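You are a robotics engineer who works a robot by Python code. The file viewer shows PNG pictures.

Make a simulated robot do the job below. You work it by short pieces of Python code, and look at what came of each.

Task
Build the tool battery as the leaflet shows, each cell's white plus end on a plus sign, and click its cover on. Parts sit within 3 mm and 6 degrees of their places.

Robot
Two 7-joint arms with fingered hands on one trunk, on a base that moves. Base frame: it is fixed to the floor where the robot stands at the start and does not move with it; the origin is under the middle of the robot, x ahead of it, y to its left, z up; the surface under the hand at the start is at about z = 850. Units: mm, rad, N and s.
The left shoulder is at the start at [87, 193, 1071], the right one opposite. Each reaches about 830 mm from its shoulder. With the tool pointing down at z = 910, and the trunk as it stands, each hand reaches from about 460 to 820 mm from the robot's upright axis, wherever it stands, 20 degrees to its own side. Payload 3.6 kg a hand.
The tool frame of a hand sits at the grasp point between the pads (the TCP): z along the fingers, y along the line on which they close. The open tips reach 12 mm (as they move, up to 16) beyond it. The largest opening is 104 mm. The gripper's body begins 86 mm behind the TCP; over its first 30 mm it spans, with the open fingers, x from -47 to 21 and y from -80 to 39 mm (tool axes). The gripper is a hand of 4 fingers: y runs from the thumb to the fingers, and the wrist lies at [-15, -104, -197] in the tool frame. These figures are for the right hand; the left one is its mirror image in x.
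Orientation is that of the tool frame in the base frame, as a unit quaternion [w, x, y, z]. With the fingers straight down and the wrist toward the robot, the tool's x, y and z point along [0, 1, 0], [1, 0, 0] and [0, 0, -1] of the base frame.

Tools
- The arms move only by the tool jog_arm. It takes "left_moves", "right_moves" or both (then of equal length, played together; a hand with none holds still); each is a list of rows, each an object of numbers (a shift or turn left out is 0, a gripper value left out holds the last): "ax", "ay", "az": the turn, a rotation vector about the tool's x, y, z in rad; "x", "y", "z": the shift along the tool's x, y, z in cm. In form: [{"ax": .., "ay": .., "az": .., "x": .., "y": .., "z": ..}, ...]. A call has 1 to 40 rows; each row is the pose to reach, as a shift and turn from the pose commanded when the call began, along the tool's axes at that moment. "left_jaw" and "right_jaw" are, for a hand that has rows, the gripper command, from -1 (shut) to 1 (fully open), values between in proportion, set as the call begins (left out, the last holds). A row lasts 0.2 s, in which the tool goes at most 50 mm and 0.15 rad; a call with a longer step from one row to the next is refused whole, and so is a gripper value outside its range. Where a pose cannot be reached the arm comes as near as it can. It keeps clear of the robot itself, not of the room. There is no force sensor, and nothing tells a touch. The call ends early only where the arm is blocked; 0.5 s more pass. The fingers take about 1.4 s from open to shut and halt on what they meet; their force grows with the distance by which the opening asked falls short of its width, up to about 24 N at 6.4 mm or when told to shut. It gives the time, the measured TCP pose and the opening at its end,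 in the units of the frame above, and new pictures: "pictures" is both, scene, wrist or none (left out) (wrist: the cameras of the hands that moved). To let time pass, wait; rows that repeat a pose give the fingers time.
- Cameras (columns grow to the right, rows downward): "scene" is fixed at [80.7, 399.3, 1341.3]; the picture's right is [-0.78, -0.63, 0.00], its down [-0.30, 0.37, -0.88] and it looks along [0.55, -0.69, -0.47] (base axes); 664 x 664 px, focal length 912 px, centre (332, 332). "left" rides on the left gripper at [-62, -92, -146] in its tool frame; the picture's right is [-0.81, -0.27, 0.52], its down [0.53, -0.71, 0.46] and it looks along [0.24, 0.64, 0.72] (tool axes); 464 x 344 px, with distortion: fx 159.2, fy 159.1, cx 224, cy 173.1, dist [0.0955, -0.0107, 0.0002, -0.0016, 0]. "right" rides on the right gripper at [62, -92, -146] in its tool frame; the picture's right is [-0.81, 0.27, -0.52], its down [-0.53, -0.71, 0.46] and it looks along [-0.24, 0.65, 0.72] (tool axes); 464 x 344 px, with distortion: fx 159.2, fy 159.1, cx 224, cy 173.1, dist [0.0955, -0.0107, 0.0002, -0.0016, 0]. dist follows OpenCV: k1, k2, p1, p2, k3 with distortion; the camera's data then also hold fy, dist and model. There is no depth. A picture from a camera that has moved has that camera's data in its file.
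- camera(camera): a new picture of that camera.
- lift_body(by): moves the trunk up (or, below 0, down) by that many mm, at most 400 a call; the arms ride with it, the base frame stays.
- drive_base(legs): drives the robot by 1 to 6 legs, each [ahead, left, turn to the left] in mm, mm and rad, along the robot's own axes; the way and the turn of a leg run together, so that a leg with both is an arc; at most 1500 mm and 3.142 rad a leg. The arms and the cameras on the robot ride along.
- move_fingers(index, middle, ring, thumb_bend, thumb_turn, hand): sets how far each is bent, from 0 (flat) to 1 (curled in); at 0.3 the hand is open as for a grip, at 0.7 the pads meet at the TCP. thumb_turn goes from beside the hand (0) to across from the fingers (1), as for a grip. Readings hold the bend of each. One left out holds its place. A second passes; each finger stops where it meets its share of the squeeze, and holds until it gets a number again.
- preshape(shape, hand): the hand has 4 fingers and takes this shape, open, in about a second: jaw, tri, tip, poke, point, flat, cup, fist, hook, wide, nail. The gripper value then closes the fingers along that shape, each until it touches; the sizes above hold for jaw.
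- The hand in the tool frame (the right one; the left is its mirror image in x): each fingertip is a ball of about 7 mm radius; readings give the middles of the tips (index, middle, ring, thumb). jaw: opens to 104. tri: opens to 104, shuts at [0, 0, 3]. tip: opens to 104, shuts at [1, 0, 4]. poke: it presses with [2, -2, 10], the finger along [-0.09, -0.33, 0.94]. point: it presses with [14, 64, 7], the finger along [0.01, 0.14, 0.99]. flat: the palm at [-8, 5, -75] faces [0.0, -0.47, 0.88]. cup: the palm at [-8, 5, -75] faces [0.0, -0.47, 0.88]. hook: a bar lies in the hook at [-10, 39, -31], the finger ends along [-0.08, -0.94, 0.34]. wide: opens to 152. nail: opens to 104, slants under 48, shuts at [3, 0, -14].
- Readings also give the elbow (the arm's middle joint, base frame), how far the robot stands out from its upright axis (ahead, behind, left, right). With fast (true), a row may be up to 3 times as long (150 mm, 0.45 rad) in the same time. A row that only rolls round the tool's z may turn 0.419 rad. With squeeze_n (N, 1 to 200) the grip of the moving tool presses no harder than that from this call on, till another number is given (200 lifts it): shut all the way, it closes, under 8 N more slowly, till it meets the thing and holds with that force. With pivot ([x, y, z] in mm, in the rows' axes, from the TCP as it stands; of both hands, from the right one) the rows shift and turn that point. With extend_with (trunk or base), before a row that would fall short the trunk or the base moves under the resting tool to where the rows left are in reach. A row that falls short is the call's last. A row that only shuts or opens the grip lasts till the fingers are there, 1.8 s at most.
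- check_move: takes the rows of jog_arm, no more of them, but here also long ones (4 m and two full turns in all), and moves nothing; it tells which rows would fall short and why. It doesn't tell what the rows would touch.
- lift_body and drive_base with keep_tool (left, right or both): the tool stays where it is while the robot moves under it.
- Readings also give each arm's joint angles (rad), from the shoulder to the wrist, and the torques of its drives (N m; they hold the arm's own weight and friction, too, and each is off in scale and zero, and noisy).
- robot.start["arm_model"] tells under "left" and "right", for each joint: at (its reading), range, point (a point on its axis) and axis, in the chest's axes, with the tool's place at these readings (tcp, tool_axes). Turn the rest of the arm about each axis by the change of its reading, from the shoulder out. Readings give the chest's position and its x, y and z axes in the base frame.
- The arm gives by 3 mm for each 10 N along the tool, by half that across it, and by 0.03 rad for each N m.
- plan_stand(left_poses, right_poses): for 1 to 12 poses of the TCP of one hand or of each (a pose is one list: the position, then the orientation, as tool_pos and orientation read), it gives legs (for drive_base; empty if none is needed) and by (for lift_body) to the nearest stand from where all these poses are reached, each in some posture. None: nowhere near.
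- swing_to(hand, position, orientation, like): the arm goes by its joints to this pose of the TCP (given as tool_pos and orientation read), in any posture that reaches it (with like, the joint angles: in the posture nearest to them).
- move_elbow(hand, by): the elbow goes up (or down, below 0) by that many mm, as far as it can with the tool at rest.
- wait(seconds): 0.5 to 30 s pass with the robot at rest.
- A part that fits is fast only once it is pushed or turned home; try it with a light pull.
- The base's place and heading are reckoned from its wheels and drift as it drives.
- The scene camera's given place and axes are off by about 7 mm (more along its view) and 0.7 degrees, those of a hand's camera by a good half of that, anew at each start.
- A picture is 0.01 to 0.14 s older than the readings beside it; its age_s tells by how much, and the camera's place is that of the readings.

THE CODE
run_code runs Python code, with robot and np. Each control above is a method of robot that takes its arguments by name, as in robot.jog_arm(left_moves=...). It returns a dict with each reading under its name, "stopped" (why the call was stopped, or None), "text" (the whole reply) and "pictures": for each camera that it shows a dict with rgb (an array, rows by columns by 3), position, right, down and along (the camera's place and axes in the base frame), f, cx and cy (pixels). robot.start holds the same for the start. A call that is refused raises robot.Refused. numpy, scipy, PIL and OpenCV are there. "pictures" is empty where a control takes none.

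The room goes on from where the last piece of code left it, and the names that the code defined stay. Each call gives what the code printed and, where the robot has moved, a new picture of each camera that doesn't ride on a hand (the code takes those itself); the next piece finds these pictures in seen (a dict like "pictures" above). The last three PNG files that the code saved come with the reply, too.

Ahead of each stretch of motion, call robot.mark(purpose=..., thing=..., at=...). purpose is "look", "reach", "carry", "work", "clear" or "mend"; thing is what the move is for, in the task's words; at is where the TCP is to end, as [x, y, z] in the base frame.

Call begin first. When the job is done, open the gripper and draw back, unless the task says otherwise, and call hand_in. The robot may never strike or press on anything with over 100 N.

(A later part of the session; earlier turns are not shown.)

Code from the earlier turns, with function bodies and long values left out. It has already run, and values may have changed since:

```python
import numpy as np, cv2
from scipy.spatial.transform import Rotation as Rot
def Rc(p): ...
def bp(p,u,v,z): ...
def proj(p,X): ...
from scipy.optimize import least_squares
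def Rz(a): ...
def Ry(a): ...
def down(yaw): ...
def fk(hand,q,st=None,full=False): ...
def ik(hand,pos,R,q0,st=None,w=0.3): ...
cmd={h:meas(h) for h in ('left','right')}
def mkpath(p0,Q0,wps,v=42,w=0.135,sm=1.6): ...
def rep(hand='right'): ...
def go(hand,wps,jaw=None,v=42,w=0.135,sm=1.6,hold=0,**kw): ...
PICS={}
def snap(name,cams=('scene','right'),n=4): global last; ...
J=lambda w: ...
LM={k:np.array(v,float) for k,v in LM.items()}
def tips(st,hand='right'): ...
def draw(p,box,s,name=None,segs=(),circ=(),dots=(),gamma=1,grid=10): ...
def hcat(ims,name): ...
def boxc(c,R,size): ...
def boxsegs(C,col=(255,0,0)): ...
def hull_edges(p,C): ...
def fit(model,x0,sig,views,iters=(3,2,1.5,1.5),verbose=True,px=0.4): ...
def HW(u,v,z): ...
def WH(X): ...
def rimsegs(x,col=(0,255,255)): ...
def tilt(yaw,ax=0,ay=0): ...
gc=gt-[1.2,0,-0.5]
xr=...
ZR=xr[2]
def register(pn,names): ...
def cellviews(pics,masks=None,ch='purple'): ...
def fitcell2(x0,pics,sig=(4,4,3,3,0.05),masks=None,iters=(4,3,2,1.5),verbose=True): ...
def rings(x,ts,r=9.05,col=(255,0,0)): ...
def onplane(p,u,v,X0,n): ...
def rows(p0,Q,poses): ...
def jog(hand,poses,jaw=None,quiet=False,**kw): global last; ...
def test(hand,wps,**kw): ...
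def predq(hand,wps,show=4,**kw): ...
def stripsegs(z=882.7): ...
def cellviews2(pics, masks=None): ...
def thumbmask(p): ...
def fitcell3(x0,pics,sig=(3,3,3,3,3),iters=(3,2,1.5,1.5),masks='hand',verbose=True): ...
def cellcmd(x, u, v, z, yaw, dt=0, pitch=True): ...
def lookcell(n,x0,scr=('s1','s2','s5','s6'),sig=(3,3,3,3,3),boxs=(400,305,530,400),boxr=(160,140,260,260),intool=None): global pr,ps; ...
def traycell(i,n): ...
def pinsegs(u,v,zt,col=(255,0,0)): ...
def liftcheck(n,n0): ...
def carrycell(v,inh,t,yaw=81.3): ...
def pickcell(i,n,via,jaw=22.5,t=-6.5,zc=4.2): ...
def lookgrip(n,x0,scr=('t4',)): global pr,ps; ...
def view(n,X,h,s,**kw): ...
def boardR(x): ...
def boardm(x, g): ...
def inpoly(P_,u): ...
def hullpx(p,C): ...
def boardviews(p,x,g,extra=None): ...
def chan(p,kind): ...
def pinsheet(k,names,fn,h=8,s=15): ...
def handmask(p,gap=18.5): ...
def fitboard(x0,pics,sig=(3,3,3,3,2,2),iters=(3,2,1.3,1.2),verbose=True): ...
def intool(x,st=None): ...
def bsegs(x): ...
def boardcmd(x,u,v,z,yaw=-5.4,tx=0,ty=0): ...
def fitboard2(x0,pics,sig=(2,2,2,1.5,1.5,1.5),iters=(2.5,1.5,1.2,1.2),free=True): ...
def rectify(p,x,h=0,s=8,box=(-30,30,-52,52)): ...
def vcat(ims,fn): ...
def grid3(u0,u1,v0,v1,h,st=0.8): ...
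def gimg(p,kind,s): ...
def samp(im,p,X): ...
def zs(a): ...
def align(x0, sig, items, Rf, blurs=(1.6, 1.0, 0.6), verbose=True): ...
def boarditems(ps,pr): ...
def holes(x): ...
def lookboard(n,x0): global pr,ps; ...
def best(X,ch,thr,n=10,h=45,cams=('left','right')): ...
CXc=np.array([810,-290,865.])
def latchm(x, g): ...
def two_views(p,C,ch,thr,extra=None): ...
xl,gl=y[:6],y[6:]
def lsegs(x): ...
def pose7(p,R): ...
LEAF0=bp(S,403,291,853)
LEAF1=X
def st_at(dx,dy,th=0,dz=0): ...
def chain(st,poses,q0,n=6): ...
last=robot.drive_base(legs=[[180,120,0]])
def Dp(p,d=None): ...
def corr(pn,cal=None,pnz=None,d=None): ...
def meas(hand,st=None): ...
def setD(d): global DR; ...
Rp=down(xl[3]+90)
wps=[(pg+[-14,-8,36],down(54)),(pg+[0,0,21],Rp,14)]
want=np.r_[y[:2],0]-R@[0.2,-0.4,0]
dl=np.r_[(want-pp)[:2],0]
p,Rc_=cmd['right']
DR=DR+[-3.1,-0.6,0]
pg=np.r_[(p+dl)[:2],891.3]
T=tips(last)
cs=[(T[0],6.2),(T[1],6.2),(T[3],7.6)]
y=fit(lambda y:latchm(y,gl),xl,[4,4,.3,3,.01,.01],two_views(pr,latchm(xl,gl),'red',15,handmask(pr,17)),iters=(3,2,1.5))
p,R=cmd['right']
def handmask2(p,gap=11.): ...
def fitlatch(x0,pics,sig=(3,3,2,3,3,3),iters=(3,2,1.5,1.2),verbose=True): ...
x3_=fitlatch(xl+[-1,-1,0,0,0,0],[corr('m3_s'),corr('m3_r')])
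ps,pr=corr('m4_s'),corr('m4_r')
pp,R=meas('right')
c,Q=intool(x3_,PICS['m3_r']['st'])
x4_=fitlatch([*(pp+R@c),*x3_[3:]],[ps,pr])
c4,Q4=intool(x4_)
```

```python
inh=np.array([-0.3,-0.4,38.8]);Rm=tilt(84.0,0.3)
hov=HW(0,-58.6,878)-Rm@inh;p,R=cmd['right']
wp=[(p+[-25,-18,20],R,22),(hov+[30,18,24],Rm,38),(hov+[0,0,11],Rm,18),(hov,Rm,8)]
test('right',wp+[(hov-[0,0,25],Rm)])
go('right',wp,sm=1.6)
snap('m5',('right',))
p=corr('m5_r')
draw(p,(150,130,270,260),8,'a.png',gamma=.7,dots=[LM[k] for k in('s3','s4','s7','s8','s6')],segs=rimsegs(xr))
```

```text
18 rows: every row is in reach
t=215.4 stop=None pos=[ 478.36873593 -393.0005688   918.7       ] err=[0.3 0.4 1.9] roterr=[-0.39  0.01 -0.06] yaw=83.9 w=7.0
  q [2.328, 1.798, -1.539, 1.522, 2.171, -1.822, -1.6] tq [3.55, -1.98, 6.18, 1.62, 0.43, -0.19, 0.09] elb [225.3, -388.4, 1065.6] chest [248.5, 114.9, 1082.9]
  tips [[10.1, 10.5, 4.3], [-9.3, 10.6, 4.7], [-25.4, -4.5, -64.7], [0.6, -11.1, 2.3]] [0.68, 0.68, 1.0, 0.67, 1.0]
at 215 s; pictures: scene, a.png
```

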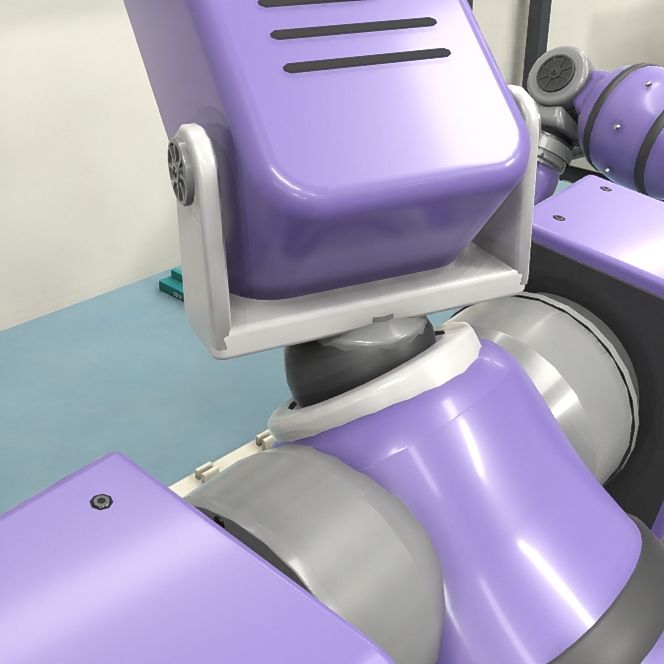

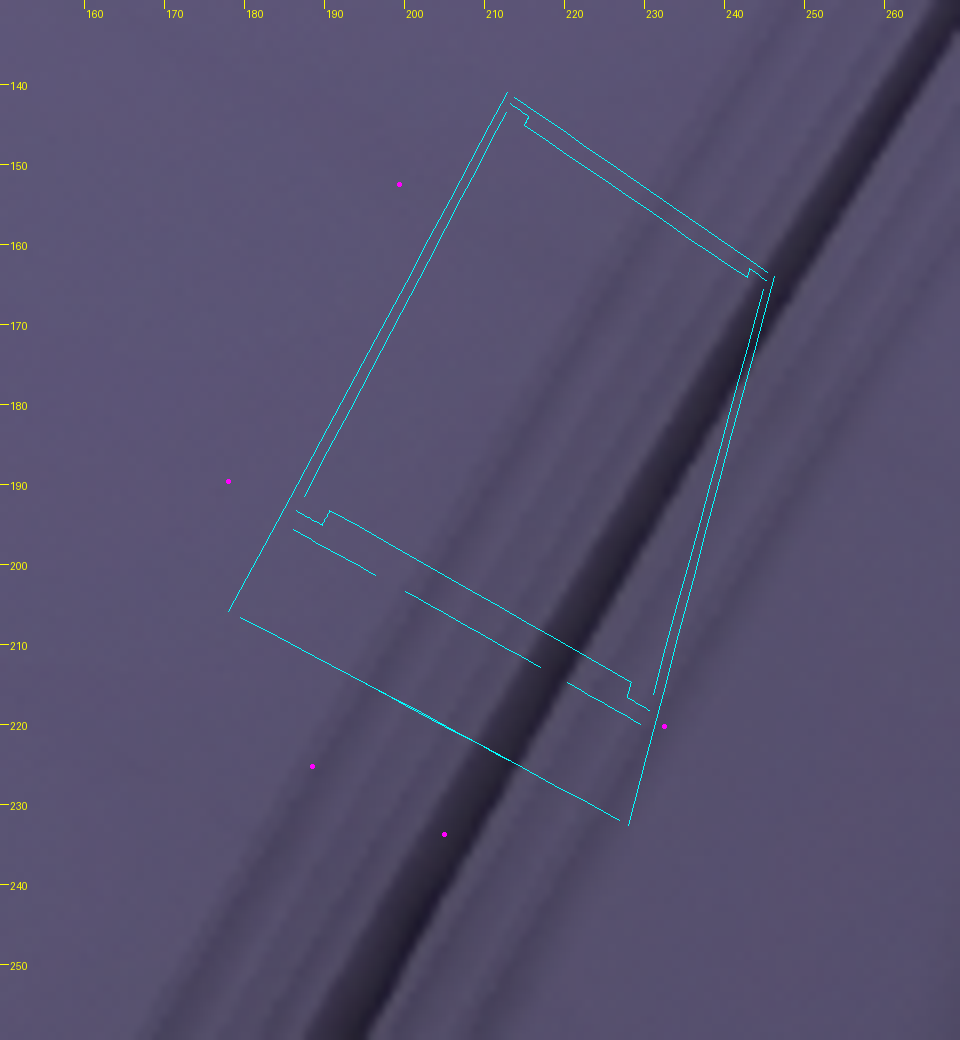

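```python
draw(PICS['m5_r'],(0,0,464,344),2,'a.png',grid=50)
def camclear(q,st=None):
    p,R,P_=fk('right',q,st,full=True);c=p+R@[62,-92,-146];seg=np.linspace(P_[3],P_[5],30)
    los=np.linspace(c,p,12)
    return np.linalg.norm(seg-c,axis=1).min().round(),np.linalg.norm(seg[:,None]-los[None],axis=2).min().round()
def elbowscan(pos,R,q0,zs_):
    out=[];q=np.array(q0,float)
    for z in zs_:
        f=lambda q:np.r_[fk('right',q)[0]-pos,300*Rot.from_matrix(fk('right',q)[1]@R.T).as_rotvec(),0.3*(fk('right',q,full=True)[2][3][2]-z)]
        q=least_squares(f,q).x;print(z,q.round(2),fk('right',q,full=True)[2][3].round(),camclear(q))
q=np.array(last['right_joint angles']);p,R=fk('right',q)
print(camclear(q),camclear(np.array(PICS['e6_r']['st']['right_joint angles']),PICS['e6_r']['st']))
elbowscan(p,R,q,[1090,1120,1150,1180,1210,1240]);elbowscan(p,R,q,[1030,990])
```

```text
(np.float64(38.0), np.float64(38.0)) (np.float64(55.0), np.float64(55.0))
1090 [ 1.95  1.81 -1.27  1.52  2.25 -1.75 -1.66] [ 221. -387. 1090.] (np.float64(45.0), np.float64(45.0))
1120 [ 1.57  1.86 -1.03  1.52  2.35 -1.66 -1.74] [ 221. -384. 1120.] (np.float64(53.0), np.float64(53.0))
1150 [ 1.29  1.92 -0.88  1.52  2.47 -1.58 -1.82] [ 226. -378. 1150.] (np.float64(61.0), np.float64(61.0))
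1180 [ 1.06  2.   -0.8   1.52  2.59 -1.51 -1.93] [ 235. -370. 1180.] (np.float64(69.0), np.float64(69.0))
1210 [ 0.86  2.09 -0.77  1.52  2.74 -1.45 -2.05] [ 251. -358. 1210.] (np.float64(76.0), np.float64(76.0))
1240 [ 0.66  2.2  -0.77  1.52  2.92 -1.4  -2.21] [ 275. -342. 1240.] (np.float64(82.0), np.float64(82.0))
1030 [ 2.89  1.82 -1.94  1.52  2.05 -1.95 -1.52] [ 235. -387. 1030.] (np.float64(28.0), np.float64(28.0))
990 [ 3.39  1.9  -2.23  1.52  1.92 -2.11 -1.44] [ 256. -380.  990.] (np.float64(20.0), np.float64(20.0))
at 215 s; pictures: a.png
```

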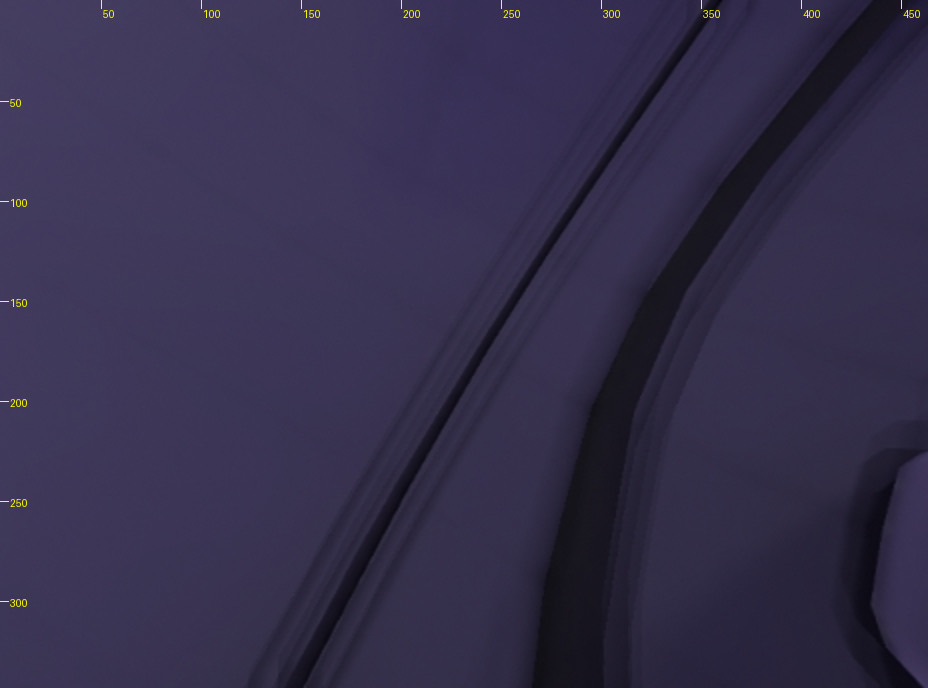

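```python
robot.mark(purpose='look',thing='latch',at=cmd['right'][0].tolist())
last=robot.move_elbow(hand='right',by=95);rep()
print([l for l in last['text'].split('\n') if 'command' in l or 'stop' in l or 'short' in l])
snap('m6',('right',))
p=corr('m6_r')
draw(p,(150,130,270,260),8,'a.png',gamma=.7,dots=[LM[k] for k in('s3','s4','s7','s8','s6')],segs=rimsegs(xr))
```

```text
t=217.5 stop=None pos=[ 479.06856033 -393.10179038  918.6       ] err=[1.  0.3 1.8] roterr=[-0.05 -0.13  0.06] yaw=84.1 w=7.0
  q [1.215, 1.936, -0.855, 1.518, 2.503, -1.555, -1.859] tq [4.62, 13.63, 5.73, -0.12, 0.46, -0.44, 0.05] elb [229.3, -377.9, 1159.8] chest [248.2, 115.7, 1085.6]
  tips [[10.1, 10.5, 4.3], [-9.3, 10.6, 4.7], [-25.4, -4.5, -64.7], [0.6, -11.1, 2.3]] [0.68, 0.68, 1.0, 0.67, 1.0]
[]
at 217 s; pictures: scene, a.png
```

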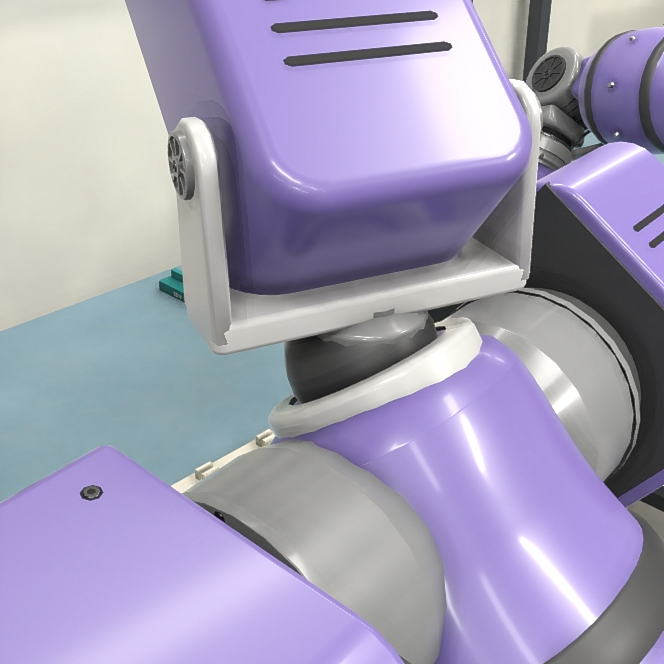

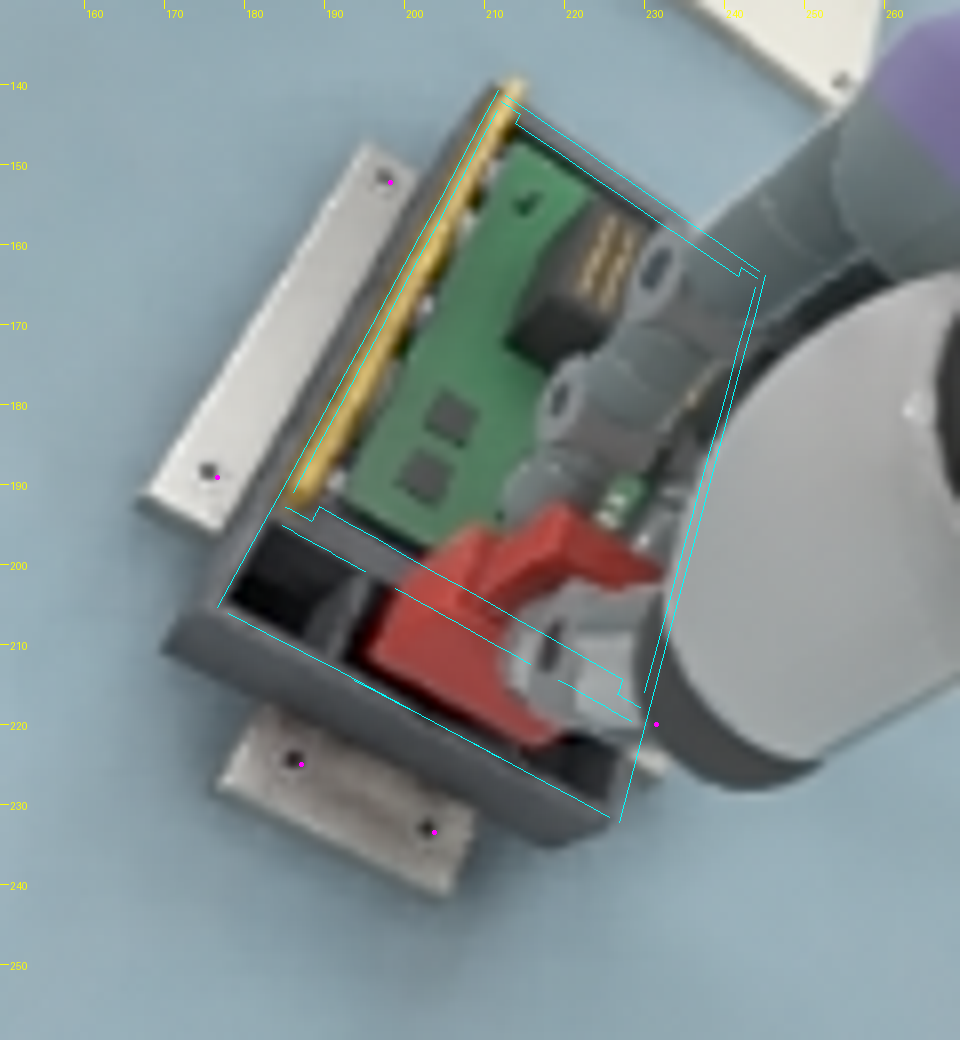

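```python
def cam2cam(x,pa,pb):
    # a part fixed to the camera: its pose x in picture pa, carried to picture pb
    Ra,Rb_=Rc(pa),Rc(pb);c=pb['position']+Rb_@Ra.T@(np.array(x[:3])-pa['position']);Q=Rb_@Ra.T@boardR(x)
    return np.r_[c,Rot.from_matrix(Q).as_euler('ZXY',degrees=True)]
PA=corr('m4_r');XA=np.array(x4_)
def pocket(z=ZR):
    P_=[HW(u,v,z) for u,v in((-16.5,-50.5),(16.5,-50.5),(16.5,-66.7),(-16.5,-66.7))];return [(P_[i],P_[(i+1)%4],(255,255,0)) for i in range(4)]
def looklatch(n,new=True):
    global pr
    if new: snap(n,('right',))
    pr=register(n+'_r',['s3','s4','s7','s8']);x=cam2cam(XA,PA,pr);print('carried',WH(x[:3]).round(2),x[3:].round(2))
    y=fitlatch(x,[pr],sig=(2,2,.05,1,.5,.5));print('refit',WH(y[:3]).round(2))
    hcat([draw(pr,(180,185,235,240),11,gamma=.6,segs=lsegs(x)+pocket()),draw(pr,(180,185,235,240),11,gamma=.6)],'a.png')
    return x,y
x,y=looklatch('m6',False)
hcat([draw(PICS[k],(185,180,240,235),10) for k in('m4_r','m6_r')],'b.png')
```

```text
m6_r [ 1.5 -0.2 -0.1] res [0.0, 0.1, 0.2, 0.2, -0.0, -0.1, -0.0, 0.0]
carried [  2.34 -58.19 880.12] [-5.47 -0.92  0.39]
x [479.98, -394.49, 880.12, -5.33, -1.16, 0.38]
  sd [0.17, 0.14, 0.05, 0.67, 0.38, 0.46] n/med [(30, 0.07), (2, 0.07)]
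refit [  1.76 -58.94 880.12]
at 217 s; pictures: a.png, b.png
```

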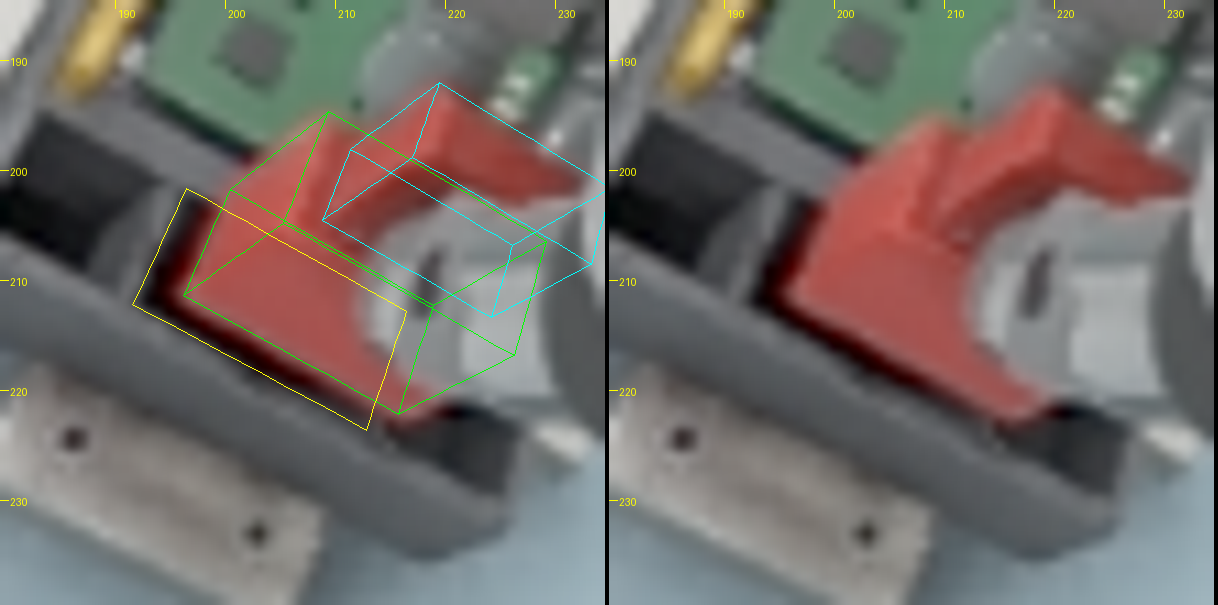

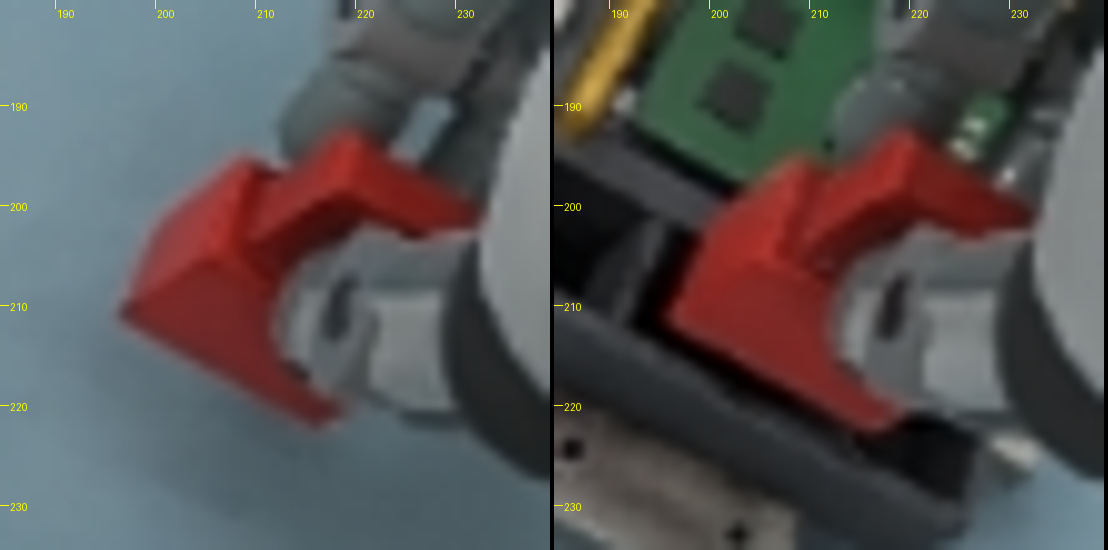

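```python
xa=(x+y)/2;xa[4]=-0.6;xa[5]=0
g=boardcmd(xa,0,-58.6,875.6)
go('right',[(*g,3)],sm=1.0)
x,y=looklatch('m7')
```

```text
t=218.3 stop=None pos=[ 475.5655986  -394.79567914  911.7       ] err=[-0.4 -1.2 -0.6] roterr=[-0.17  0.25 -0.06] yaw=83.9 w=7.1
  q [1.22, 1.934, -0.883, 1.515, 2.508, -1.553, -1.873] tq [4.35, 14.55, 6.14, 0.18, 0.42, -0.38, 0.06] elb [229.5, -377.6, 1158.8] chest [248.3, 115.6, 1085.5]
  tips [[7.8, 10.5, 4.0], [-8.3, 9.8, 2.9], [-25.4, -4.4, -65.0], [0.6, -11.1, 2.3]] [0.68, 0.69, 1.0, 0.67, 1.0]
m7_r [ 2.7 -0.   0.4] res [0.0, -0.2, 0.1, 0.2, -0.0, 0.0, 0.2, 0.1]
carried [ -1.33 -59.62 874.  ] [-5.51 -0.54  0.8 ]
x [477.31, -394.92, 873.99, -5.95, -0.16, 0.56]
  sd [0.17, 0.15, 0.05, 0.75, 0.45, 0.46] n/med [(28, 0.07), (1, 0.47)]
refit [ -0.86 -59.62 873.99]
at 218 s; pictures: scene, a.png
```

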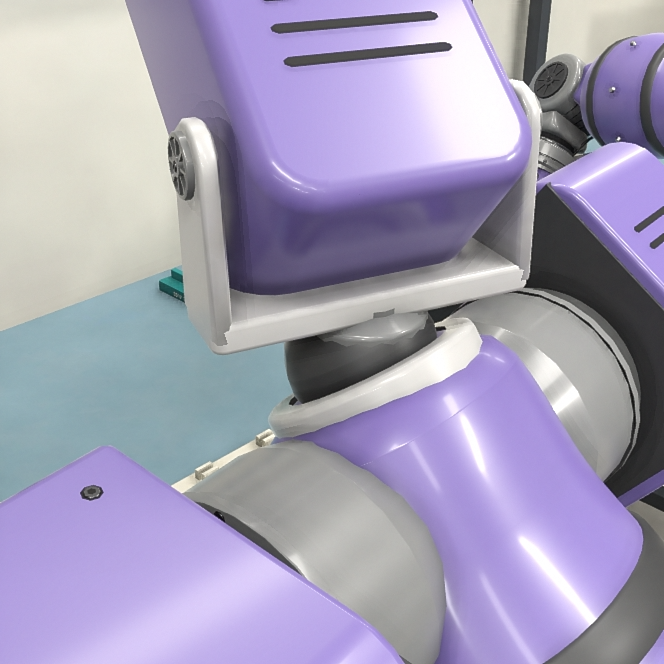

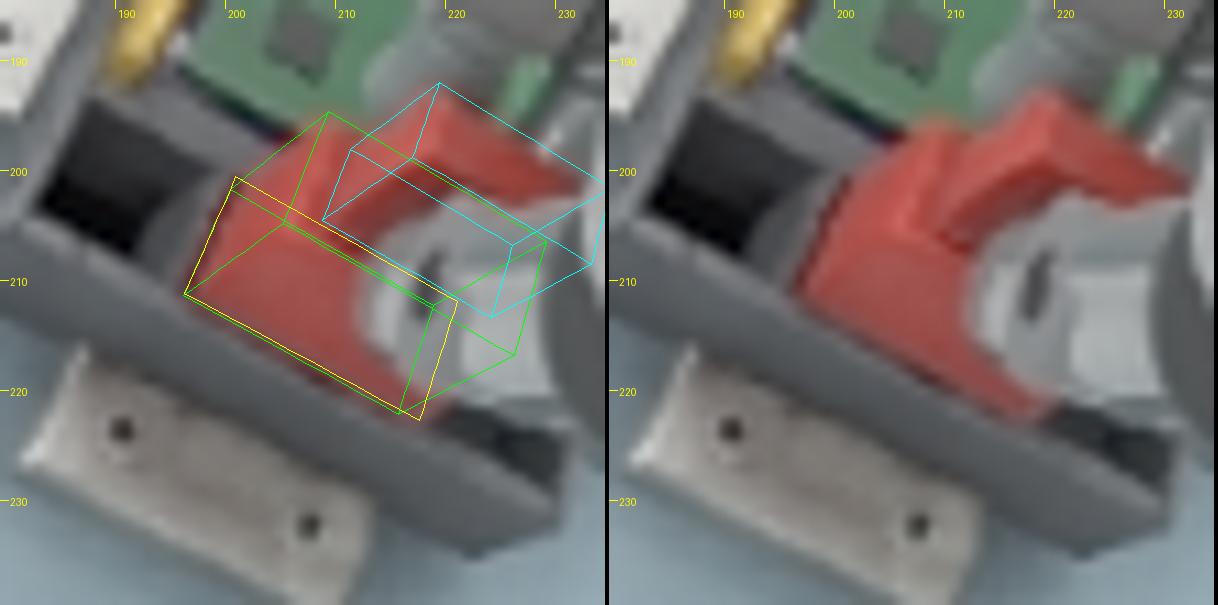

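```python
p,R=cmd['right'];d=Rz(-5.4)@[0.8,0.85,0]
jog('right',[(p+d+[0,0,0.4],R),(p+d+[0,0,-0.5],R),(p+d+[0,0,-2.5],R),(p+d+[0,0,-5],R)])
x,y=looklatch('m8')
```

```text
t=219.4 stop=None pos=[ 476.66699319 -393.99760022  909.2       ] err=[-0.2 -1.2  1.9] roterr=[-0.17  0.25 -0.06] yaw=83.9 w=7.0
  q [1.218, 1.925, -0.885, 1.511, 2.503, -1.548, -1.874] tq [3.75, 13.65, 6.11, -0.31, 0.38, -0.26, 0.05] elb [234.4, -374.5, 1158.3] chest [248.2, 115.7, 1085.5]
  tips [[7.8, 10.5, 4.0], [-8.3, 9.8, 2.9], [-25.4, -4.4, -65.0], [0.6, -11.1, 2.3]] [0.68, 0.69, 1.0, 0.67, 1.0]
m8_r [ 1.2  0.1 -0.2] res [0.1, 0.1, 0.2, 0.2, -0.2, -0.1, 0.1, -0.0]
carried [ -0.2  -59.52 870.59] [-5.51 -0.51  0.76]
x [478.24, -393.62, 870.59, -5.96, 0.02, 1.08]
  sd [0.19, 0.17, 0.05, 0.78, 0.48, 0.47] n/med [(27, 0.13), (1, 0.94)]
refit [ -0.05 -58.24 870.59]
at 219 s; pictures: scene, a.png
```

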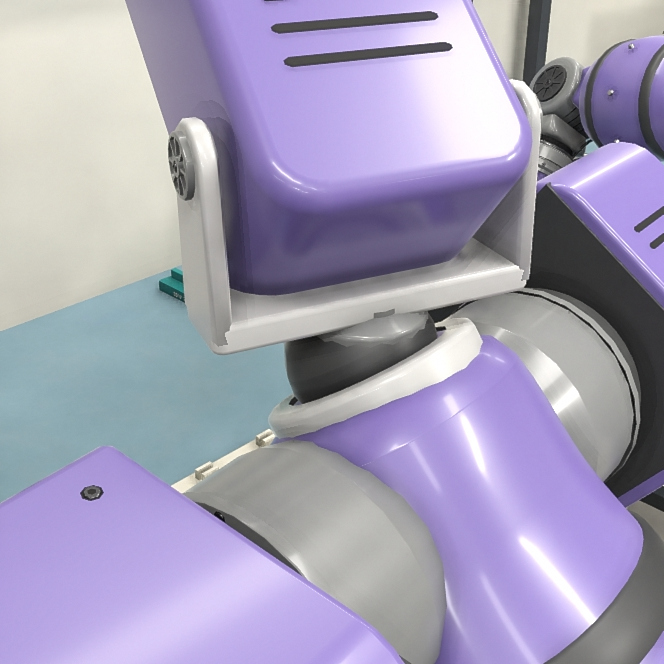

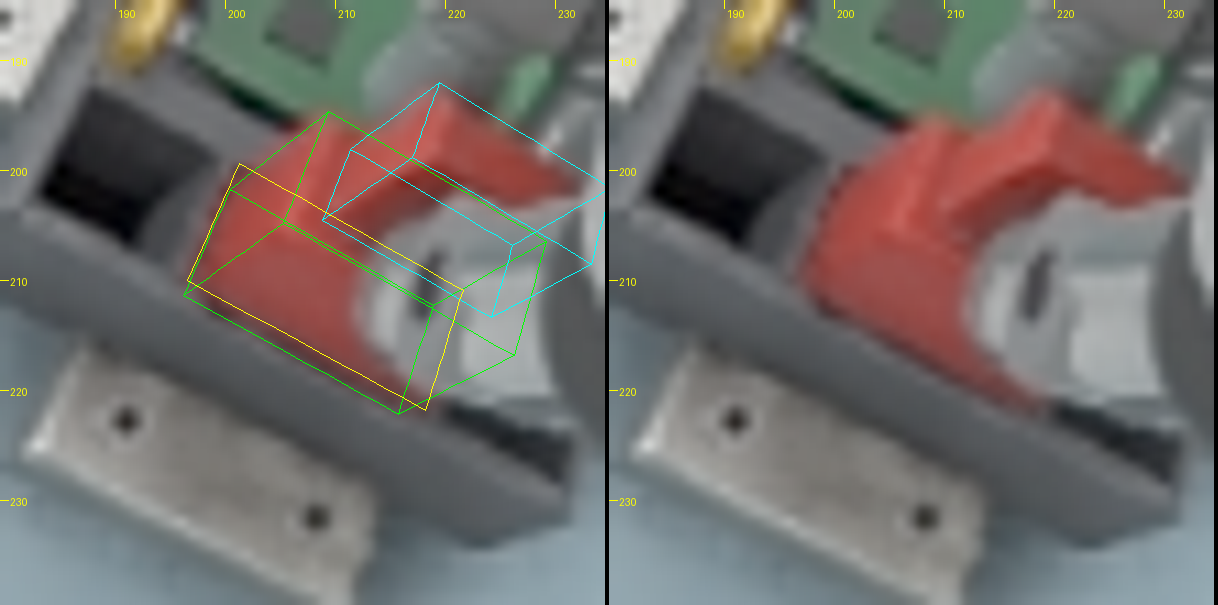

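```python
p,R=cmd['right'];d=Rz(-5.4)@[0.0,0.6,0]
go('right',[(p+d+[0,0,-4],R,3),(p+d+[0,0,-13],R,4),(p+d+[0,0,-17],R,2.5)],sm=0.8)
x,y=looklatch('m9')
```

```text
t=220.8 stop=None pos=[ 476.06786677 -393.49655378  893.5       ] err=[-0.8 -1.3  3.2] roterr=[-0.17  0.25 -0.06] yaw=83.9 w=7.4
  q [1.22, 1.918, -0.929, 1.524, 2.501, -1.508, -1.899] tq [3.7, 13.56, 4.89, -0.57, -0.01, -0.33, 0.02] elb [230.2, -378.7, 1148.4] chest [248.1, 116.0, 1085.6]
  tips [[7.8, 10.5, 4.0], [-8.3, 9.8, 2.9], [-25.4, -4.4, -65.0], [0.6, -11.1, 2.3]] [0.68, 0.69, 1.0, 0.67, 1.0]
m9_r [ 1.7 -0.6 -0.1] res [0.1, -0.1, 0.2, 0.3, -0.2, -0.1, 0.1, 0.0]
carried [ -1.36 -58.82 855.37] [-5.33 -0.49  0.68]
x [477.64, -394.49, 855.37, -5.34, -0.53, 0.55]
  sd [0.42, 0.42, 0.05, 0.98, 0.48, 0.49] n/med [(8, 0.32), (1, 0.06)]
refit [ -0.57 -59.16 855.37]
at 221 s; pictures: scene, a.png
```

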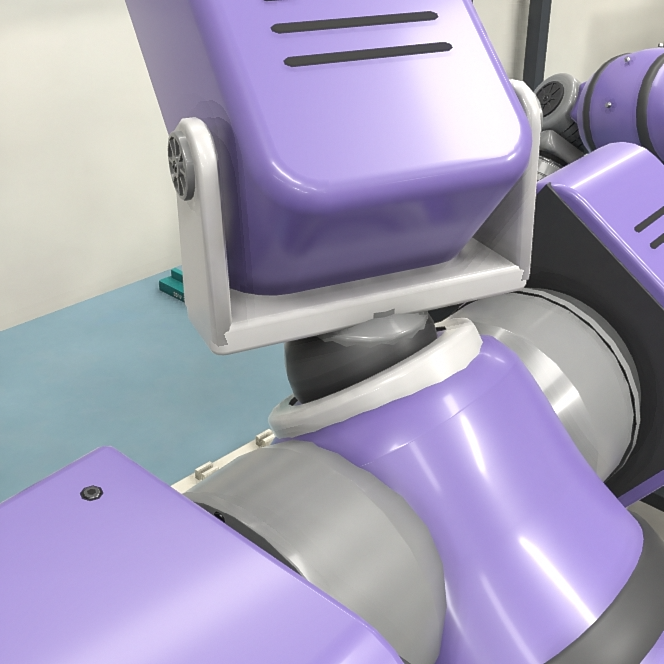

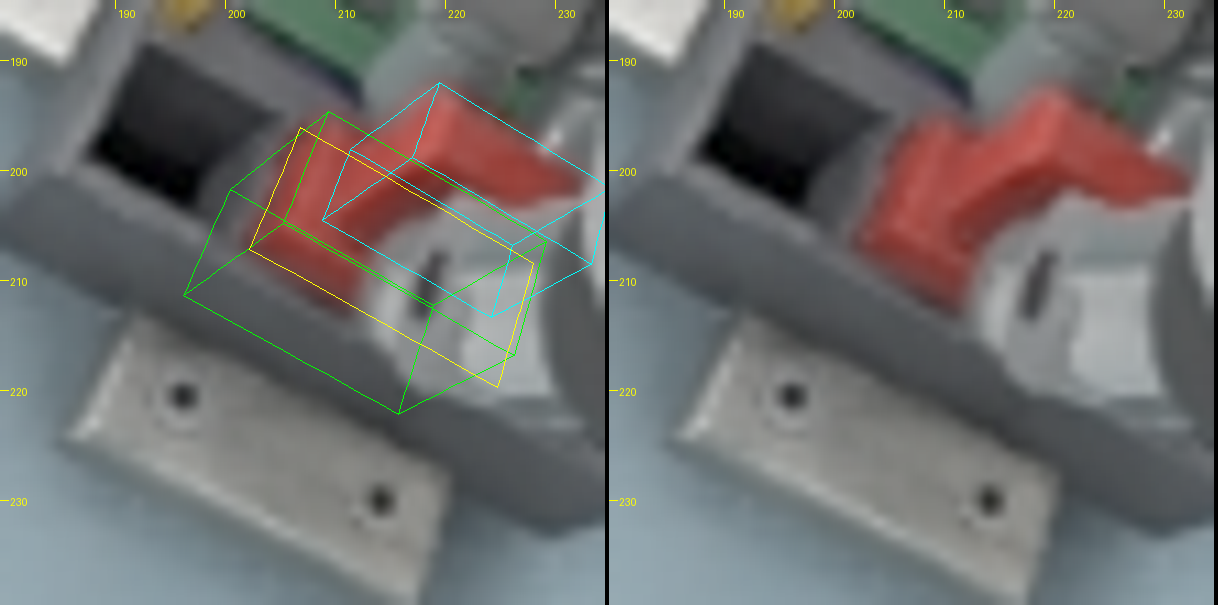

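```python
p,R=cmd['right'];p=p+Rz(-5.4)@[0.9,0.2,-0.4]
jog('right',[(p,R)],quiet=True)
robot.mark(purpose='clear',thing='latch',at=(p+[0,0,36]).tolist())
jog('right',[(p,R)]*3+mkpath(p,R,[(p+[0,0,36],R,12)],sm=1.0),jaw=J(24))
snap('m10',('right',));pr=register('m10_r',['s3','s4','s7','s8'])
x0=np.array([*HW(0,-58.6,854.5),-5.4,0,0]);C=latchm(x0,gl)
V=two_views(pr,C,'red',15,handmask(pr,18))
V[0]=(pr,'red',lambda p,C:[(i,j) for i,j in hull_edges(p,C[:8]) if i%2 and j%2],15,V[0][4])
xL=fit(lambda y:latchm(y,gl),x0,(1,1,1.5,1.5,1,1),V,iters=(2,1.5,1.2));print(WH(xL[:3]).round(2))
hcat([draw(pr,(165,170,245,250),7.5,gamma=.6,segs=lsegs(xL)+pocket()),draw(pr,(165,170,245,250),7.5,gamma=.6)],'a.png')
```

```text
t=223.8 stop=None pos=[ 476.46646989 -394.2972507   926.6       ] err=[-1.3 -2.2  0.7] roterr=[-0.29  0.25 -0.06] yaw=83.9 w=23.9
  q [1.229, 1.937, -0.846, 1.508, 2.503, -1.587, -1.845] tq [3.98, 13.8, 6.06, -0.23, 0.47, -0.49, 0.08] elb [226.5, -376.7, 1156.4] chest [248.2, 115.7, 1085.5]
  tips [[8.2, 19.4, 3.6], [-9.0, 18.5, 4.0], [-25.3, -6.8, -56.0], [0.0, -20.2, 3.2]] [0.61, 0.61, 0.95, 0.61, 1.0]
m10_r [ 1.5 -0.  -0.1] res [0.1, 0.1, 0.1, 0.1, -0.1, -0.1, 0.0, 0.0]
x [478.08, -393.89, 854.46, -5.3, 0.01, -0.18]
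  sd [0.65, 0.69, 1.2, 1.11, 0.8, 0.83] n/med [(1, 0.05), (13, 0.07)]
[ -0.19 -58.52 854.46]
at 224 s; pictures: scene, a.png
```

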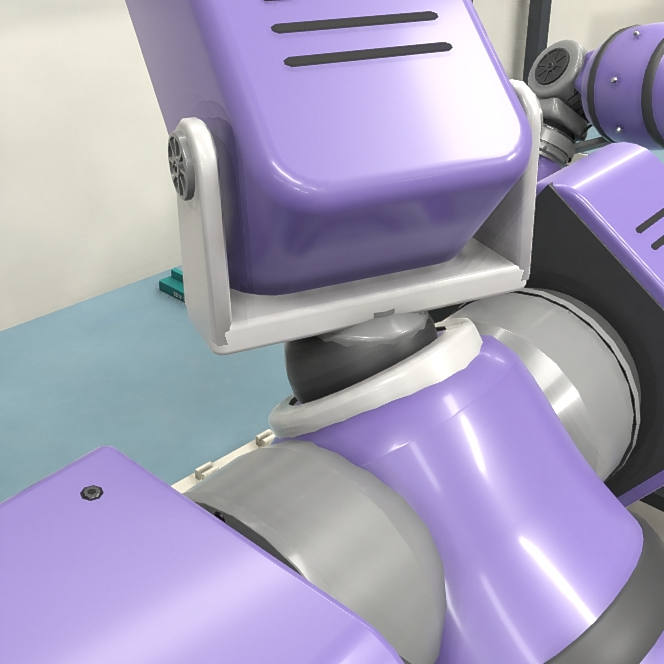

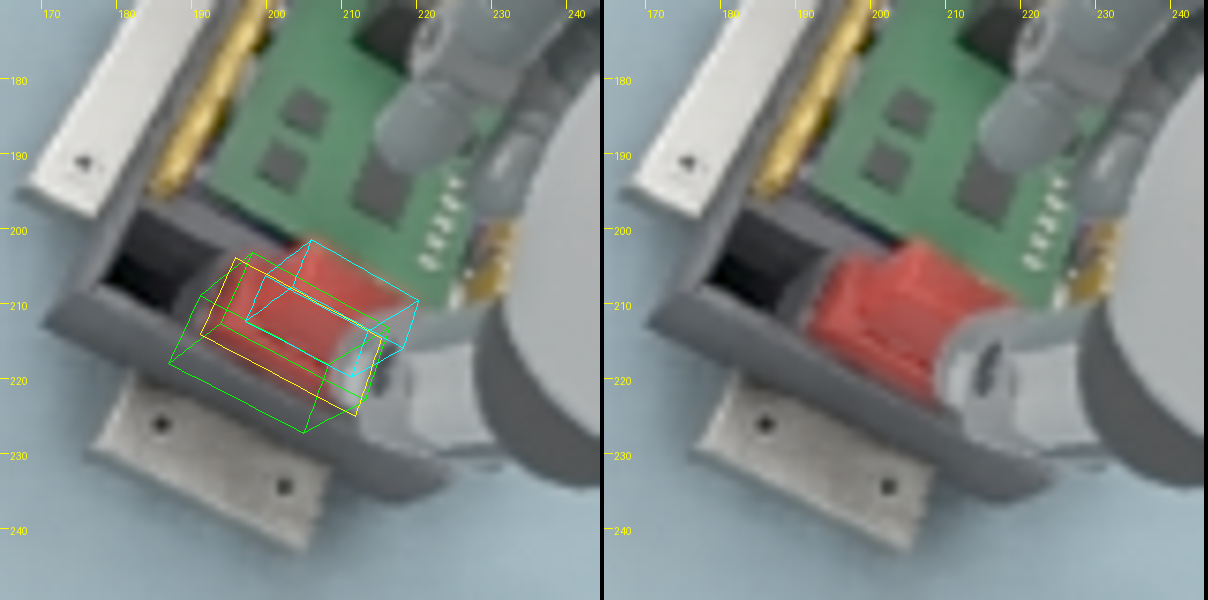

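```python
def coverm(x,g):
    # x: middle of the underside, yaw, tilts; g: W, L, H, rail mid u, rail w, rail h, rail v0, v1, window hu, v0, v1, slot hu, v0, v1
    R=boardR(x);c=np.array(x[:3]);o=[boxc(c+R@[0,0,g[2]/2],R,g[:3])]
    for s in(1,-1): o.append(boxc(c+R@[s*g[3],(g[6]+g[7])/2,g[2]+g[5]/2],R,[g[4],g[7]-g[6],g[5]]))
    for hu,v0,v1 in(g[8:11],g[11:14]): o.append(c+np.array([[-hu,v0,g[2]],[hu,v0,g[2]],[hu,v1,g[2]],[-hu,v1,g[2]]])@R.T)
    return np.concatenate(o)
def csegs(x,g=None,col=(255,0,0)):
    C=coverm(x,gc if g is None else g);s=boxsegs(C[:8],col)+boxsegs(C[8:16],(255,255,0))+boxsegs(C[16:24],(255,255,0))
    for o in(24,28): s+=[(C[o+i],C[o+(i+1)%4],(255,0,255)) for i in range(4)]
    return s
def loopedges(p,C,idx,flip=False):
    cen=proj(p,C[idx].mean(0))[0];out=[]
    for k in range(len(idx)):
        i,j=idx[k],idx[(k+1)%len(idx)];a,b=proj(p,[C[i],C[j]]);t=b-a
        out.append((i,j) if (np.array([t[1],-t[0]])@((a+b)/2-cen)>0)!=flip else (j,i))
    return out
_chan1=chan if getattr(chan,'_w',0)==1 else _chan1
def chan(p,kind):
    a=p['rgb'].astype(float)
    if kind=='tealn': return 100*(a[...,1]-a[...,0])/(a[...,1]+15)
    if kind=='G': return a[...,1]
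    return _chan1(p,kind)
chan._w=2
def coverviews(p,C,extra=None,hull='tealn'):
    H=[hullpx(p,C[o:o+8]) for o in(0,8,16)];ex=(lambda u:False) if extra is None else extra
    mr=lambda u:inpoly(H[1],u)>-1.3 or inpoly(H[2],u)>-1.3 or ex(u)
    def railtop(p,C):
        out=[]
        for o in(8,16):
            idx=[o+1,o+5,o+7,o+3];c=C[idx].mean(0)
            for i,j in loopedges(p,C,idx):
                m=(C[i]+C[j])/2
                if (m-c)@(p['position']-m)>0.15*np.linalg.norm(m-c)*np.linalg.norm(p['position']-m): out.append((i,j))
        return out
    def bodytop(p,C):
        idx=[1,5,7,3];c=C[idx].mean(0);out=[]
        for i,j in loopedges(p,C,idx):
            m=(C[i]+C[j])/2
            if (m-c)@(p['position']-m)>0.25*np.linalg.norm(m-c)*np.linalg.norm(p['position']-m): out.append((i,j))
        return out
    def railfoot(p,C):
        out=[]
        for o in(8,16):
            idx=[o,o+4,o+6,o+2];c=C[idx].mean(0)
            for i,j in loopedges(p,C,idx,True):
                m=(C[i]+C[j])/2
                if (m-c)@(p['position']-m)>0.25*np.linalg.norm(m-c)*np.linalg.norm(p['position']-m): out.append((i,j))
        return out
    return [(p,hull,lambda p,C:hull_edges(p,C[:8]),5,mr),(p,'G',railtop,6,ex),(p,'G',bodytop,6,mr),(p,'G',railfoot,6,ex),
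            (p,'G',lambda p,C:loopedges(p,C,[24,25,26,27],True)+loopedges(p,C,[28,29,30,31],True),8,mr),
            (p,hull,lambda p,C:[(i+o,j+o) for o in(8,16) for i,j in hull_edges(p,C[o:o+8])],5,lambda u:inpoly(H[0],u)>-1.3 or ex(u))]
xc0=[819.5,-296.5,852.7,-95.8,0,0];gc0=[78,138,13.2,19.6,7.4,10.5,-32,66,15,6,38,12.8,-64,-52]
cp=[corr(n) for n in('g6_s','q12_l','q10_l','q9_l','h1_l','p5_r','p14_r')]
y=np.r_[xc0,gc0]
for it in((3,2),(1.5,1.2)):
    V=sum([coverviews(p,coverm(y[:6],y[6:])) for p in cp],[])
    y=fit(lambda y:coverm(y[:6],y[6:]),y,[3,3,1,2,.05,.05]+[3]*14,V,iters=it)
xc,gc=y[:6],y[6:]
draw(cp[0],(152,250,288,332),8.5,'a.png',segs=csegs(xc))
hcat([view('q12_l',CXc,55,5.4,segs=csegs(xc)),view('p14_r',CXc,35,8.5,segs=csegs(xc))],'b.png')
```

```text
x [821.35, -297.5, 852.25, -96.0, 0.18, -0.02, 78.95, 138.84, 13.04, 19.98, 6.4, 11.22, -34.78, 64.01, 15.0, 5.35, 37.93, 12.79, -64.46, -51.9]
  sd [0.12, 0.04, 0.07, 0.04, 0.04, 0.04, 0.06, 0.23, 0.06, 0.06, 0.14, 0.08, 0.2, 0.3, 3.0, 0.18, 0.21, 0.11, 0.17, 0.17] n/med [(135, 0.15), (77, 0.08), (89, 0.09), (67, 0.26), (43, 0.13), (19, 0.55), (165, 0.15), (7, 0.08), (50, 0.13), (7, 0.23), (72, 0.12), (26, 0.2), (164, 0.09), (7, 0.05), (49, 0.12), (7, 0.03), (69, 0.14), (24, 0.17), (139, 0.18), (6, 0.29), (41, 0.27), (5, 0.22), (58, 0.23), (16, 0.31), (84, 0.35), (45, 0.39), (57, 0.49), (40, 0.52), (23, 0.25), (31, 1.37), (79, 0.11), (2, 0.26), (25, 0.19), (2, 0.19), (33, 0.23), (5, 0.09), (81, 0.45), (4, 0.86), (26, 0.73), (4, 0.78), (30, 0.7), (8, 0.12)]
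x [821.29, -297.49, 852.25, -95.98, 0.3, -0.04, 78.96, 138.27, 13.06, 19.98, 6.41, 11.18, -34.54, 63.88, 15.64, 5.35, 37.75, 12.79, -64.18, -51.66]
  sd [0.11, 0.04, 0.07, 0.04, 0.04, 0.04, 0.06, 0.22, 0.06, 0.06, 0.14, 0.07, 0.2, 0.29, 0.21, 0.18, 0.2, 0.11, 0.17, 0.17] n/med [(135, 0.13), (77, 0.09), (88, 0.06), (68, 0.24), (44, 0.13), (19, 0.48), (166, 0.13), (7, 0.05), (50, 0.13), (7, 0.26), (80, 0.14), (26, 0.19), (164, 0.09), (7, 0.06), (49, 0.12), (7, 0.05), (74, 0.15), (24, 0.18), (140, 0.19), (6, 0.31), (41, 0.26), (5, 0.18), (59, 0.23), (16, 0.31), (85, 0.32), (45, 0.43), (58, 0.48), (41, 0.51), (23, 0.22), (32, 0.83), (81, 0.12), (2, 0.24), (25, 0.19), (2, 0.2), (35, 0.25), (4, 0.1), (81, 0.44), (4, 0.84), (26, 0.73), (4, 0.78), (33, 0.74), (8, 0.12)]
at 224 s; pictures: a.png, b.png
```

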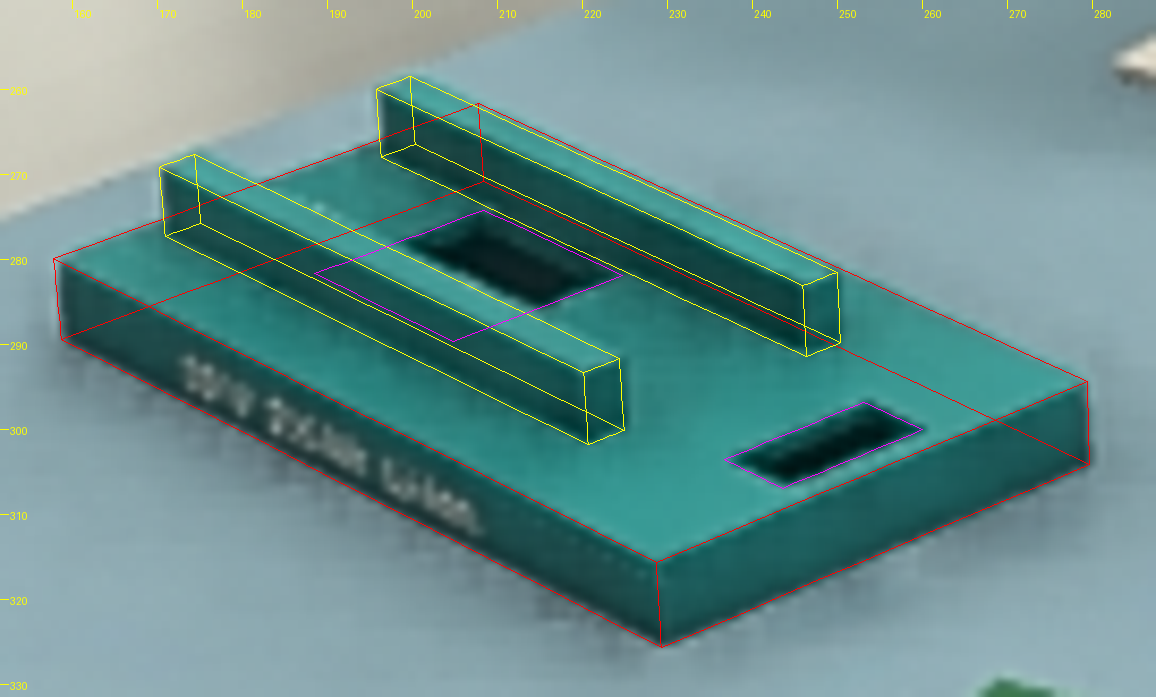

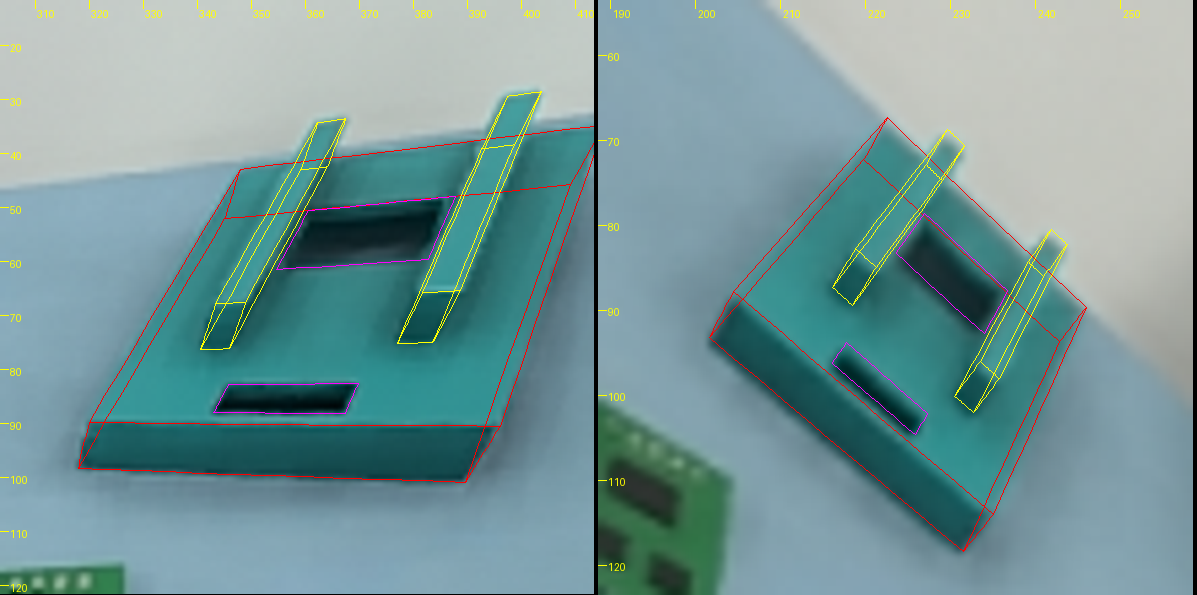

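```python
Rp=down(xc[3]);cg=np.array(xc[:3])+boardR(xc)@[0,2,0];pg=np.r_[cg[:2],864.0]
p,R=cmd['right']
wps=[(p+[10,10,14],down(70)),((560,-340,950),down(0)),((720,-295,940),down(-70)),(pg+[-12,0,45],down(-94)),(pg+[0,0,26],Rp,14)]
test('right',wps+[(pg,Rp)]);q=predq('right',wps+[(pg,Rp)],show=3)
ps_=mkpath(*cmd['right'],wps+[(pg,Rp)]);L=np.linspace(LEAF0,LEAF1,20);q=np.array(last['right_joint angles']);o=[]
for p_,R_ in ps_:
    q,e=ik('right',p_,R_,q,w=1);P_=fk('right',q,full=True)[2]
    pts=np.r_[np.linspace(P_[3],P_[5],8),np.linspace(P_[5],p_,5),[p_+R_@k for k in([62,-92,-146],[0,70,0],[0,-68,0],[-40,60,-70])]]
    o.append(int(np.linalg.norm(pts[:,None]-L[None],axis=2).min()))
print(o)
```

```text
27 rows: every row is in reach
0 [ 1.24  1.97 -0.88  1.53  2.53 -1.55 -1.83] 0.0 [ 220. -373. 1165.]
3 [ 1.26  2.09 -0.93  1.67  2.62 -1.27 -1.53] 0.0 [ 197. -360. 1190.]
6 [ 1.2   2.21 -0.93  1.85  2.65 -0.91 -1.19] 0.0 [ 185. -342. 1221.]
9 [ 1.01  2.37 -0.86  2.03  2.69 -0.52 -0.82] 0.0 [ 199. -311. 1272.]
12 [ 0.72  2.55 -0.7   2.15  2.46 -0.19 -0.09] 0.0 [ 257. -268. 1323.]
15 [ 0.51  2.55 -0.4   2.12  1.48 -0.43  1.4 ] 0.0 [ 313. -261. 1323.]
18 [ 0.24  2.55 -0.07  1.94  1.56 -0.81  1.77] 0.0 [ 381. -253. 1306.]
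21 [-0.14  2.55  0.3   1.54  1.69 -1.2   1.95] 0.0 [ 463. -244. 1251.]
24 [-0.68  2.55  0.96  0.95  1.43 -1.6   1.95] 0.0 [ 530. -232. 1137.]
26 [-0.8   2.55  1.08  0.9   1.33 -1.6   1.96] 0.0 [ 536. -230. 1109.]
[196, 196, 195, 185, 175, 165, 156, 148, 141, 135, 130, 123, 112, 103, 96, 91, 87, 84, 83, 84, 84, 83, 88, 97, 105, 112, 116]
at 224 s; pictures: scene
```

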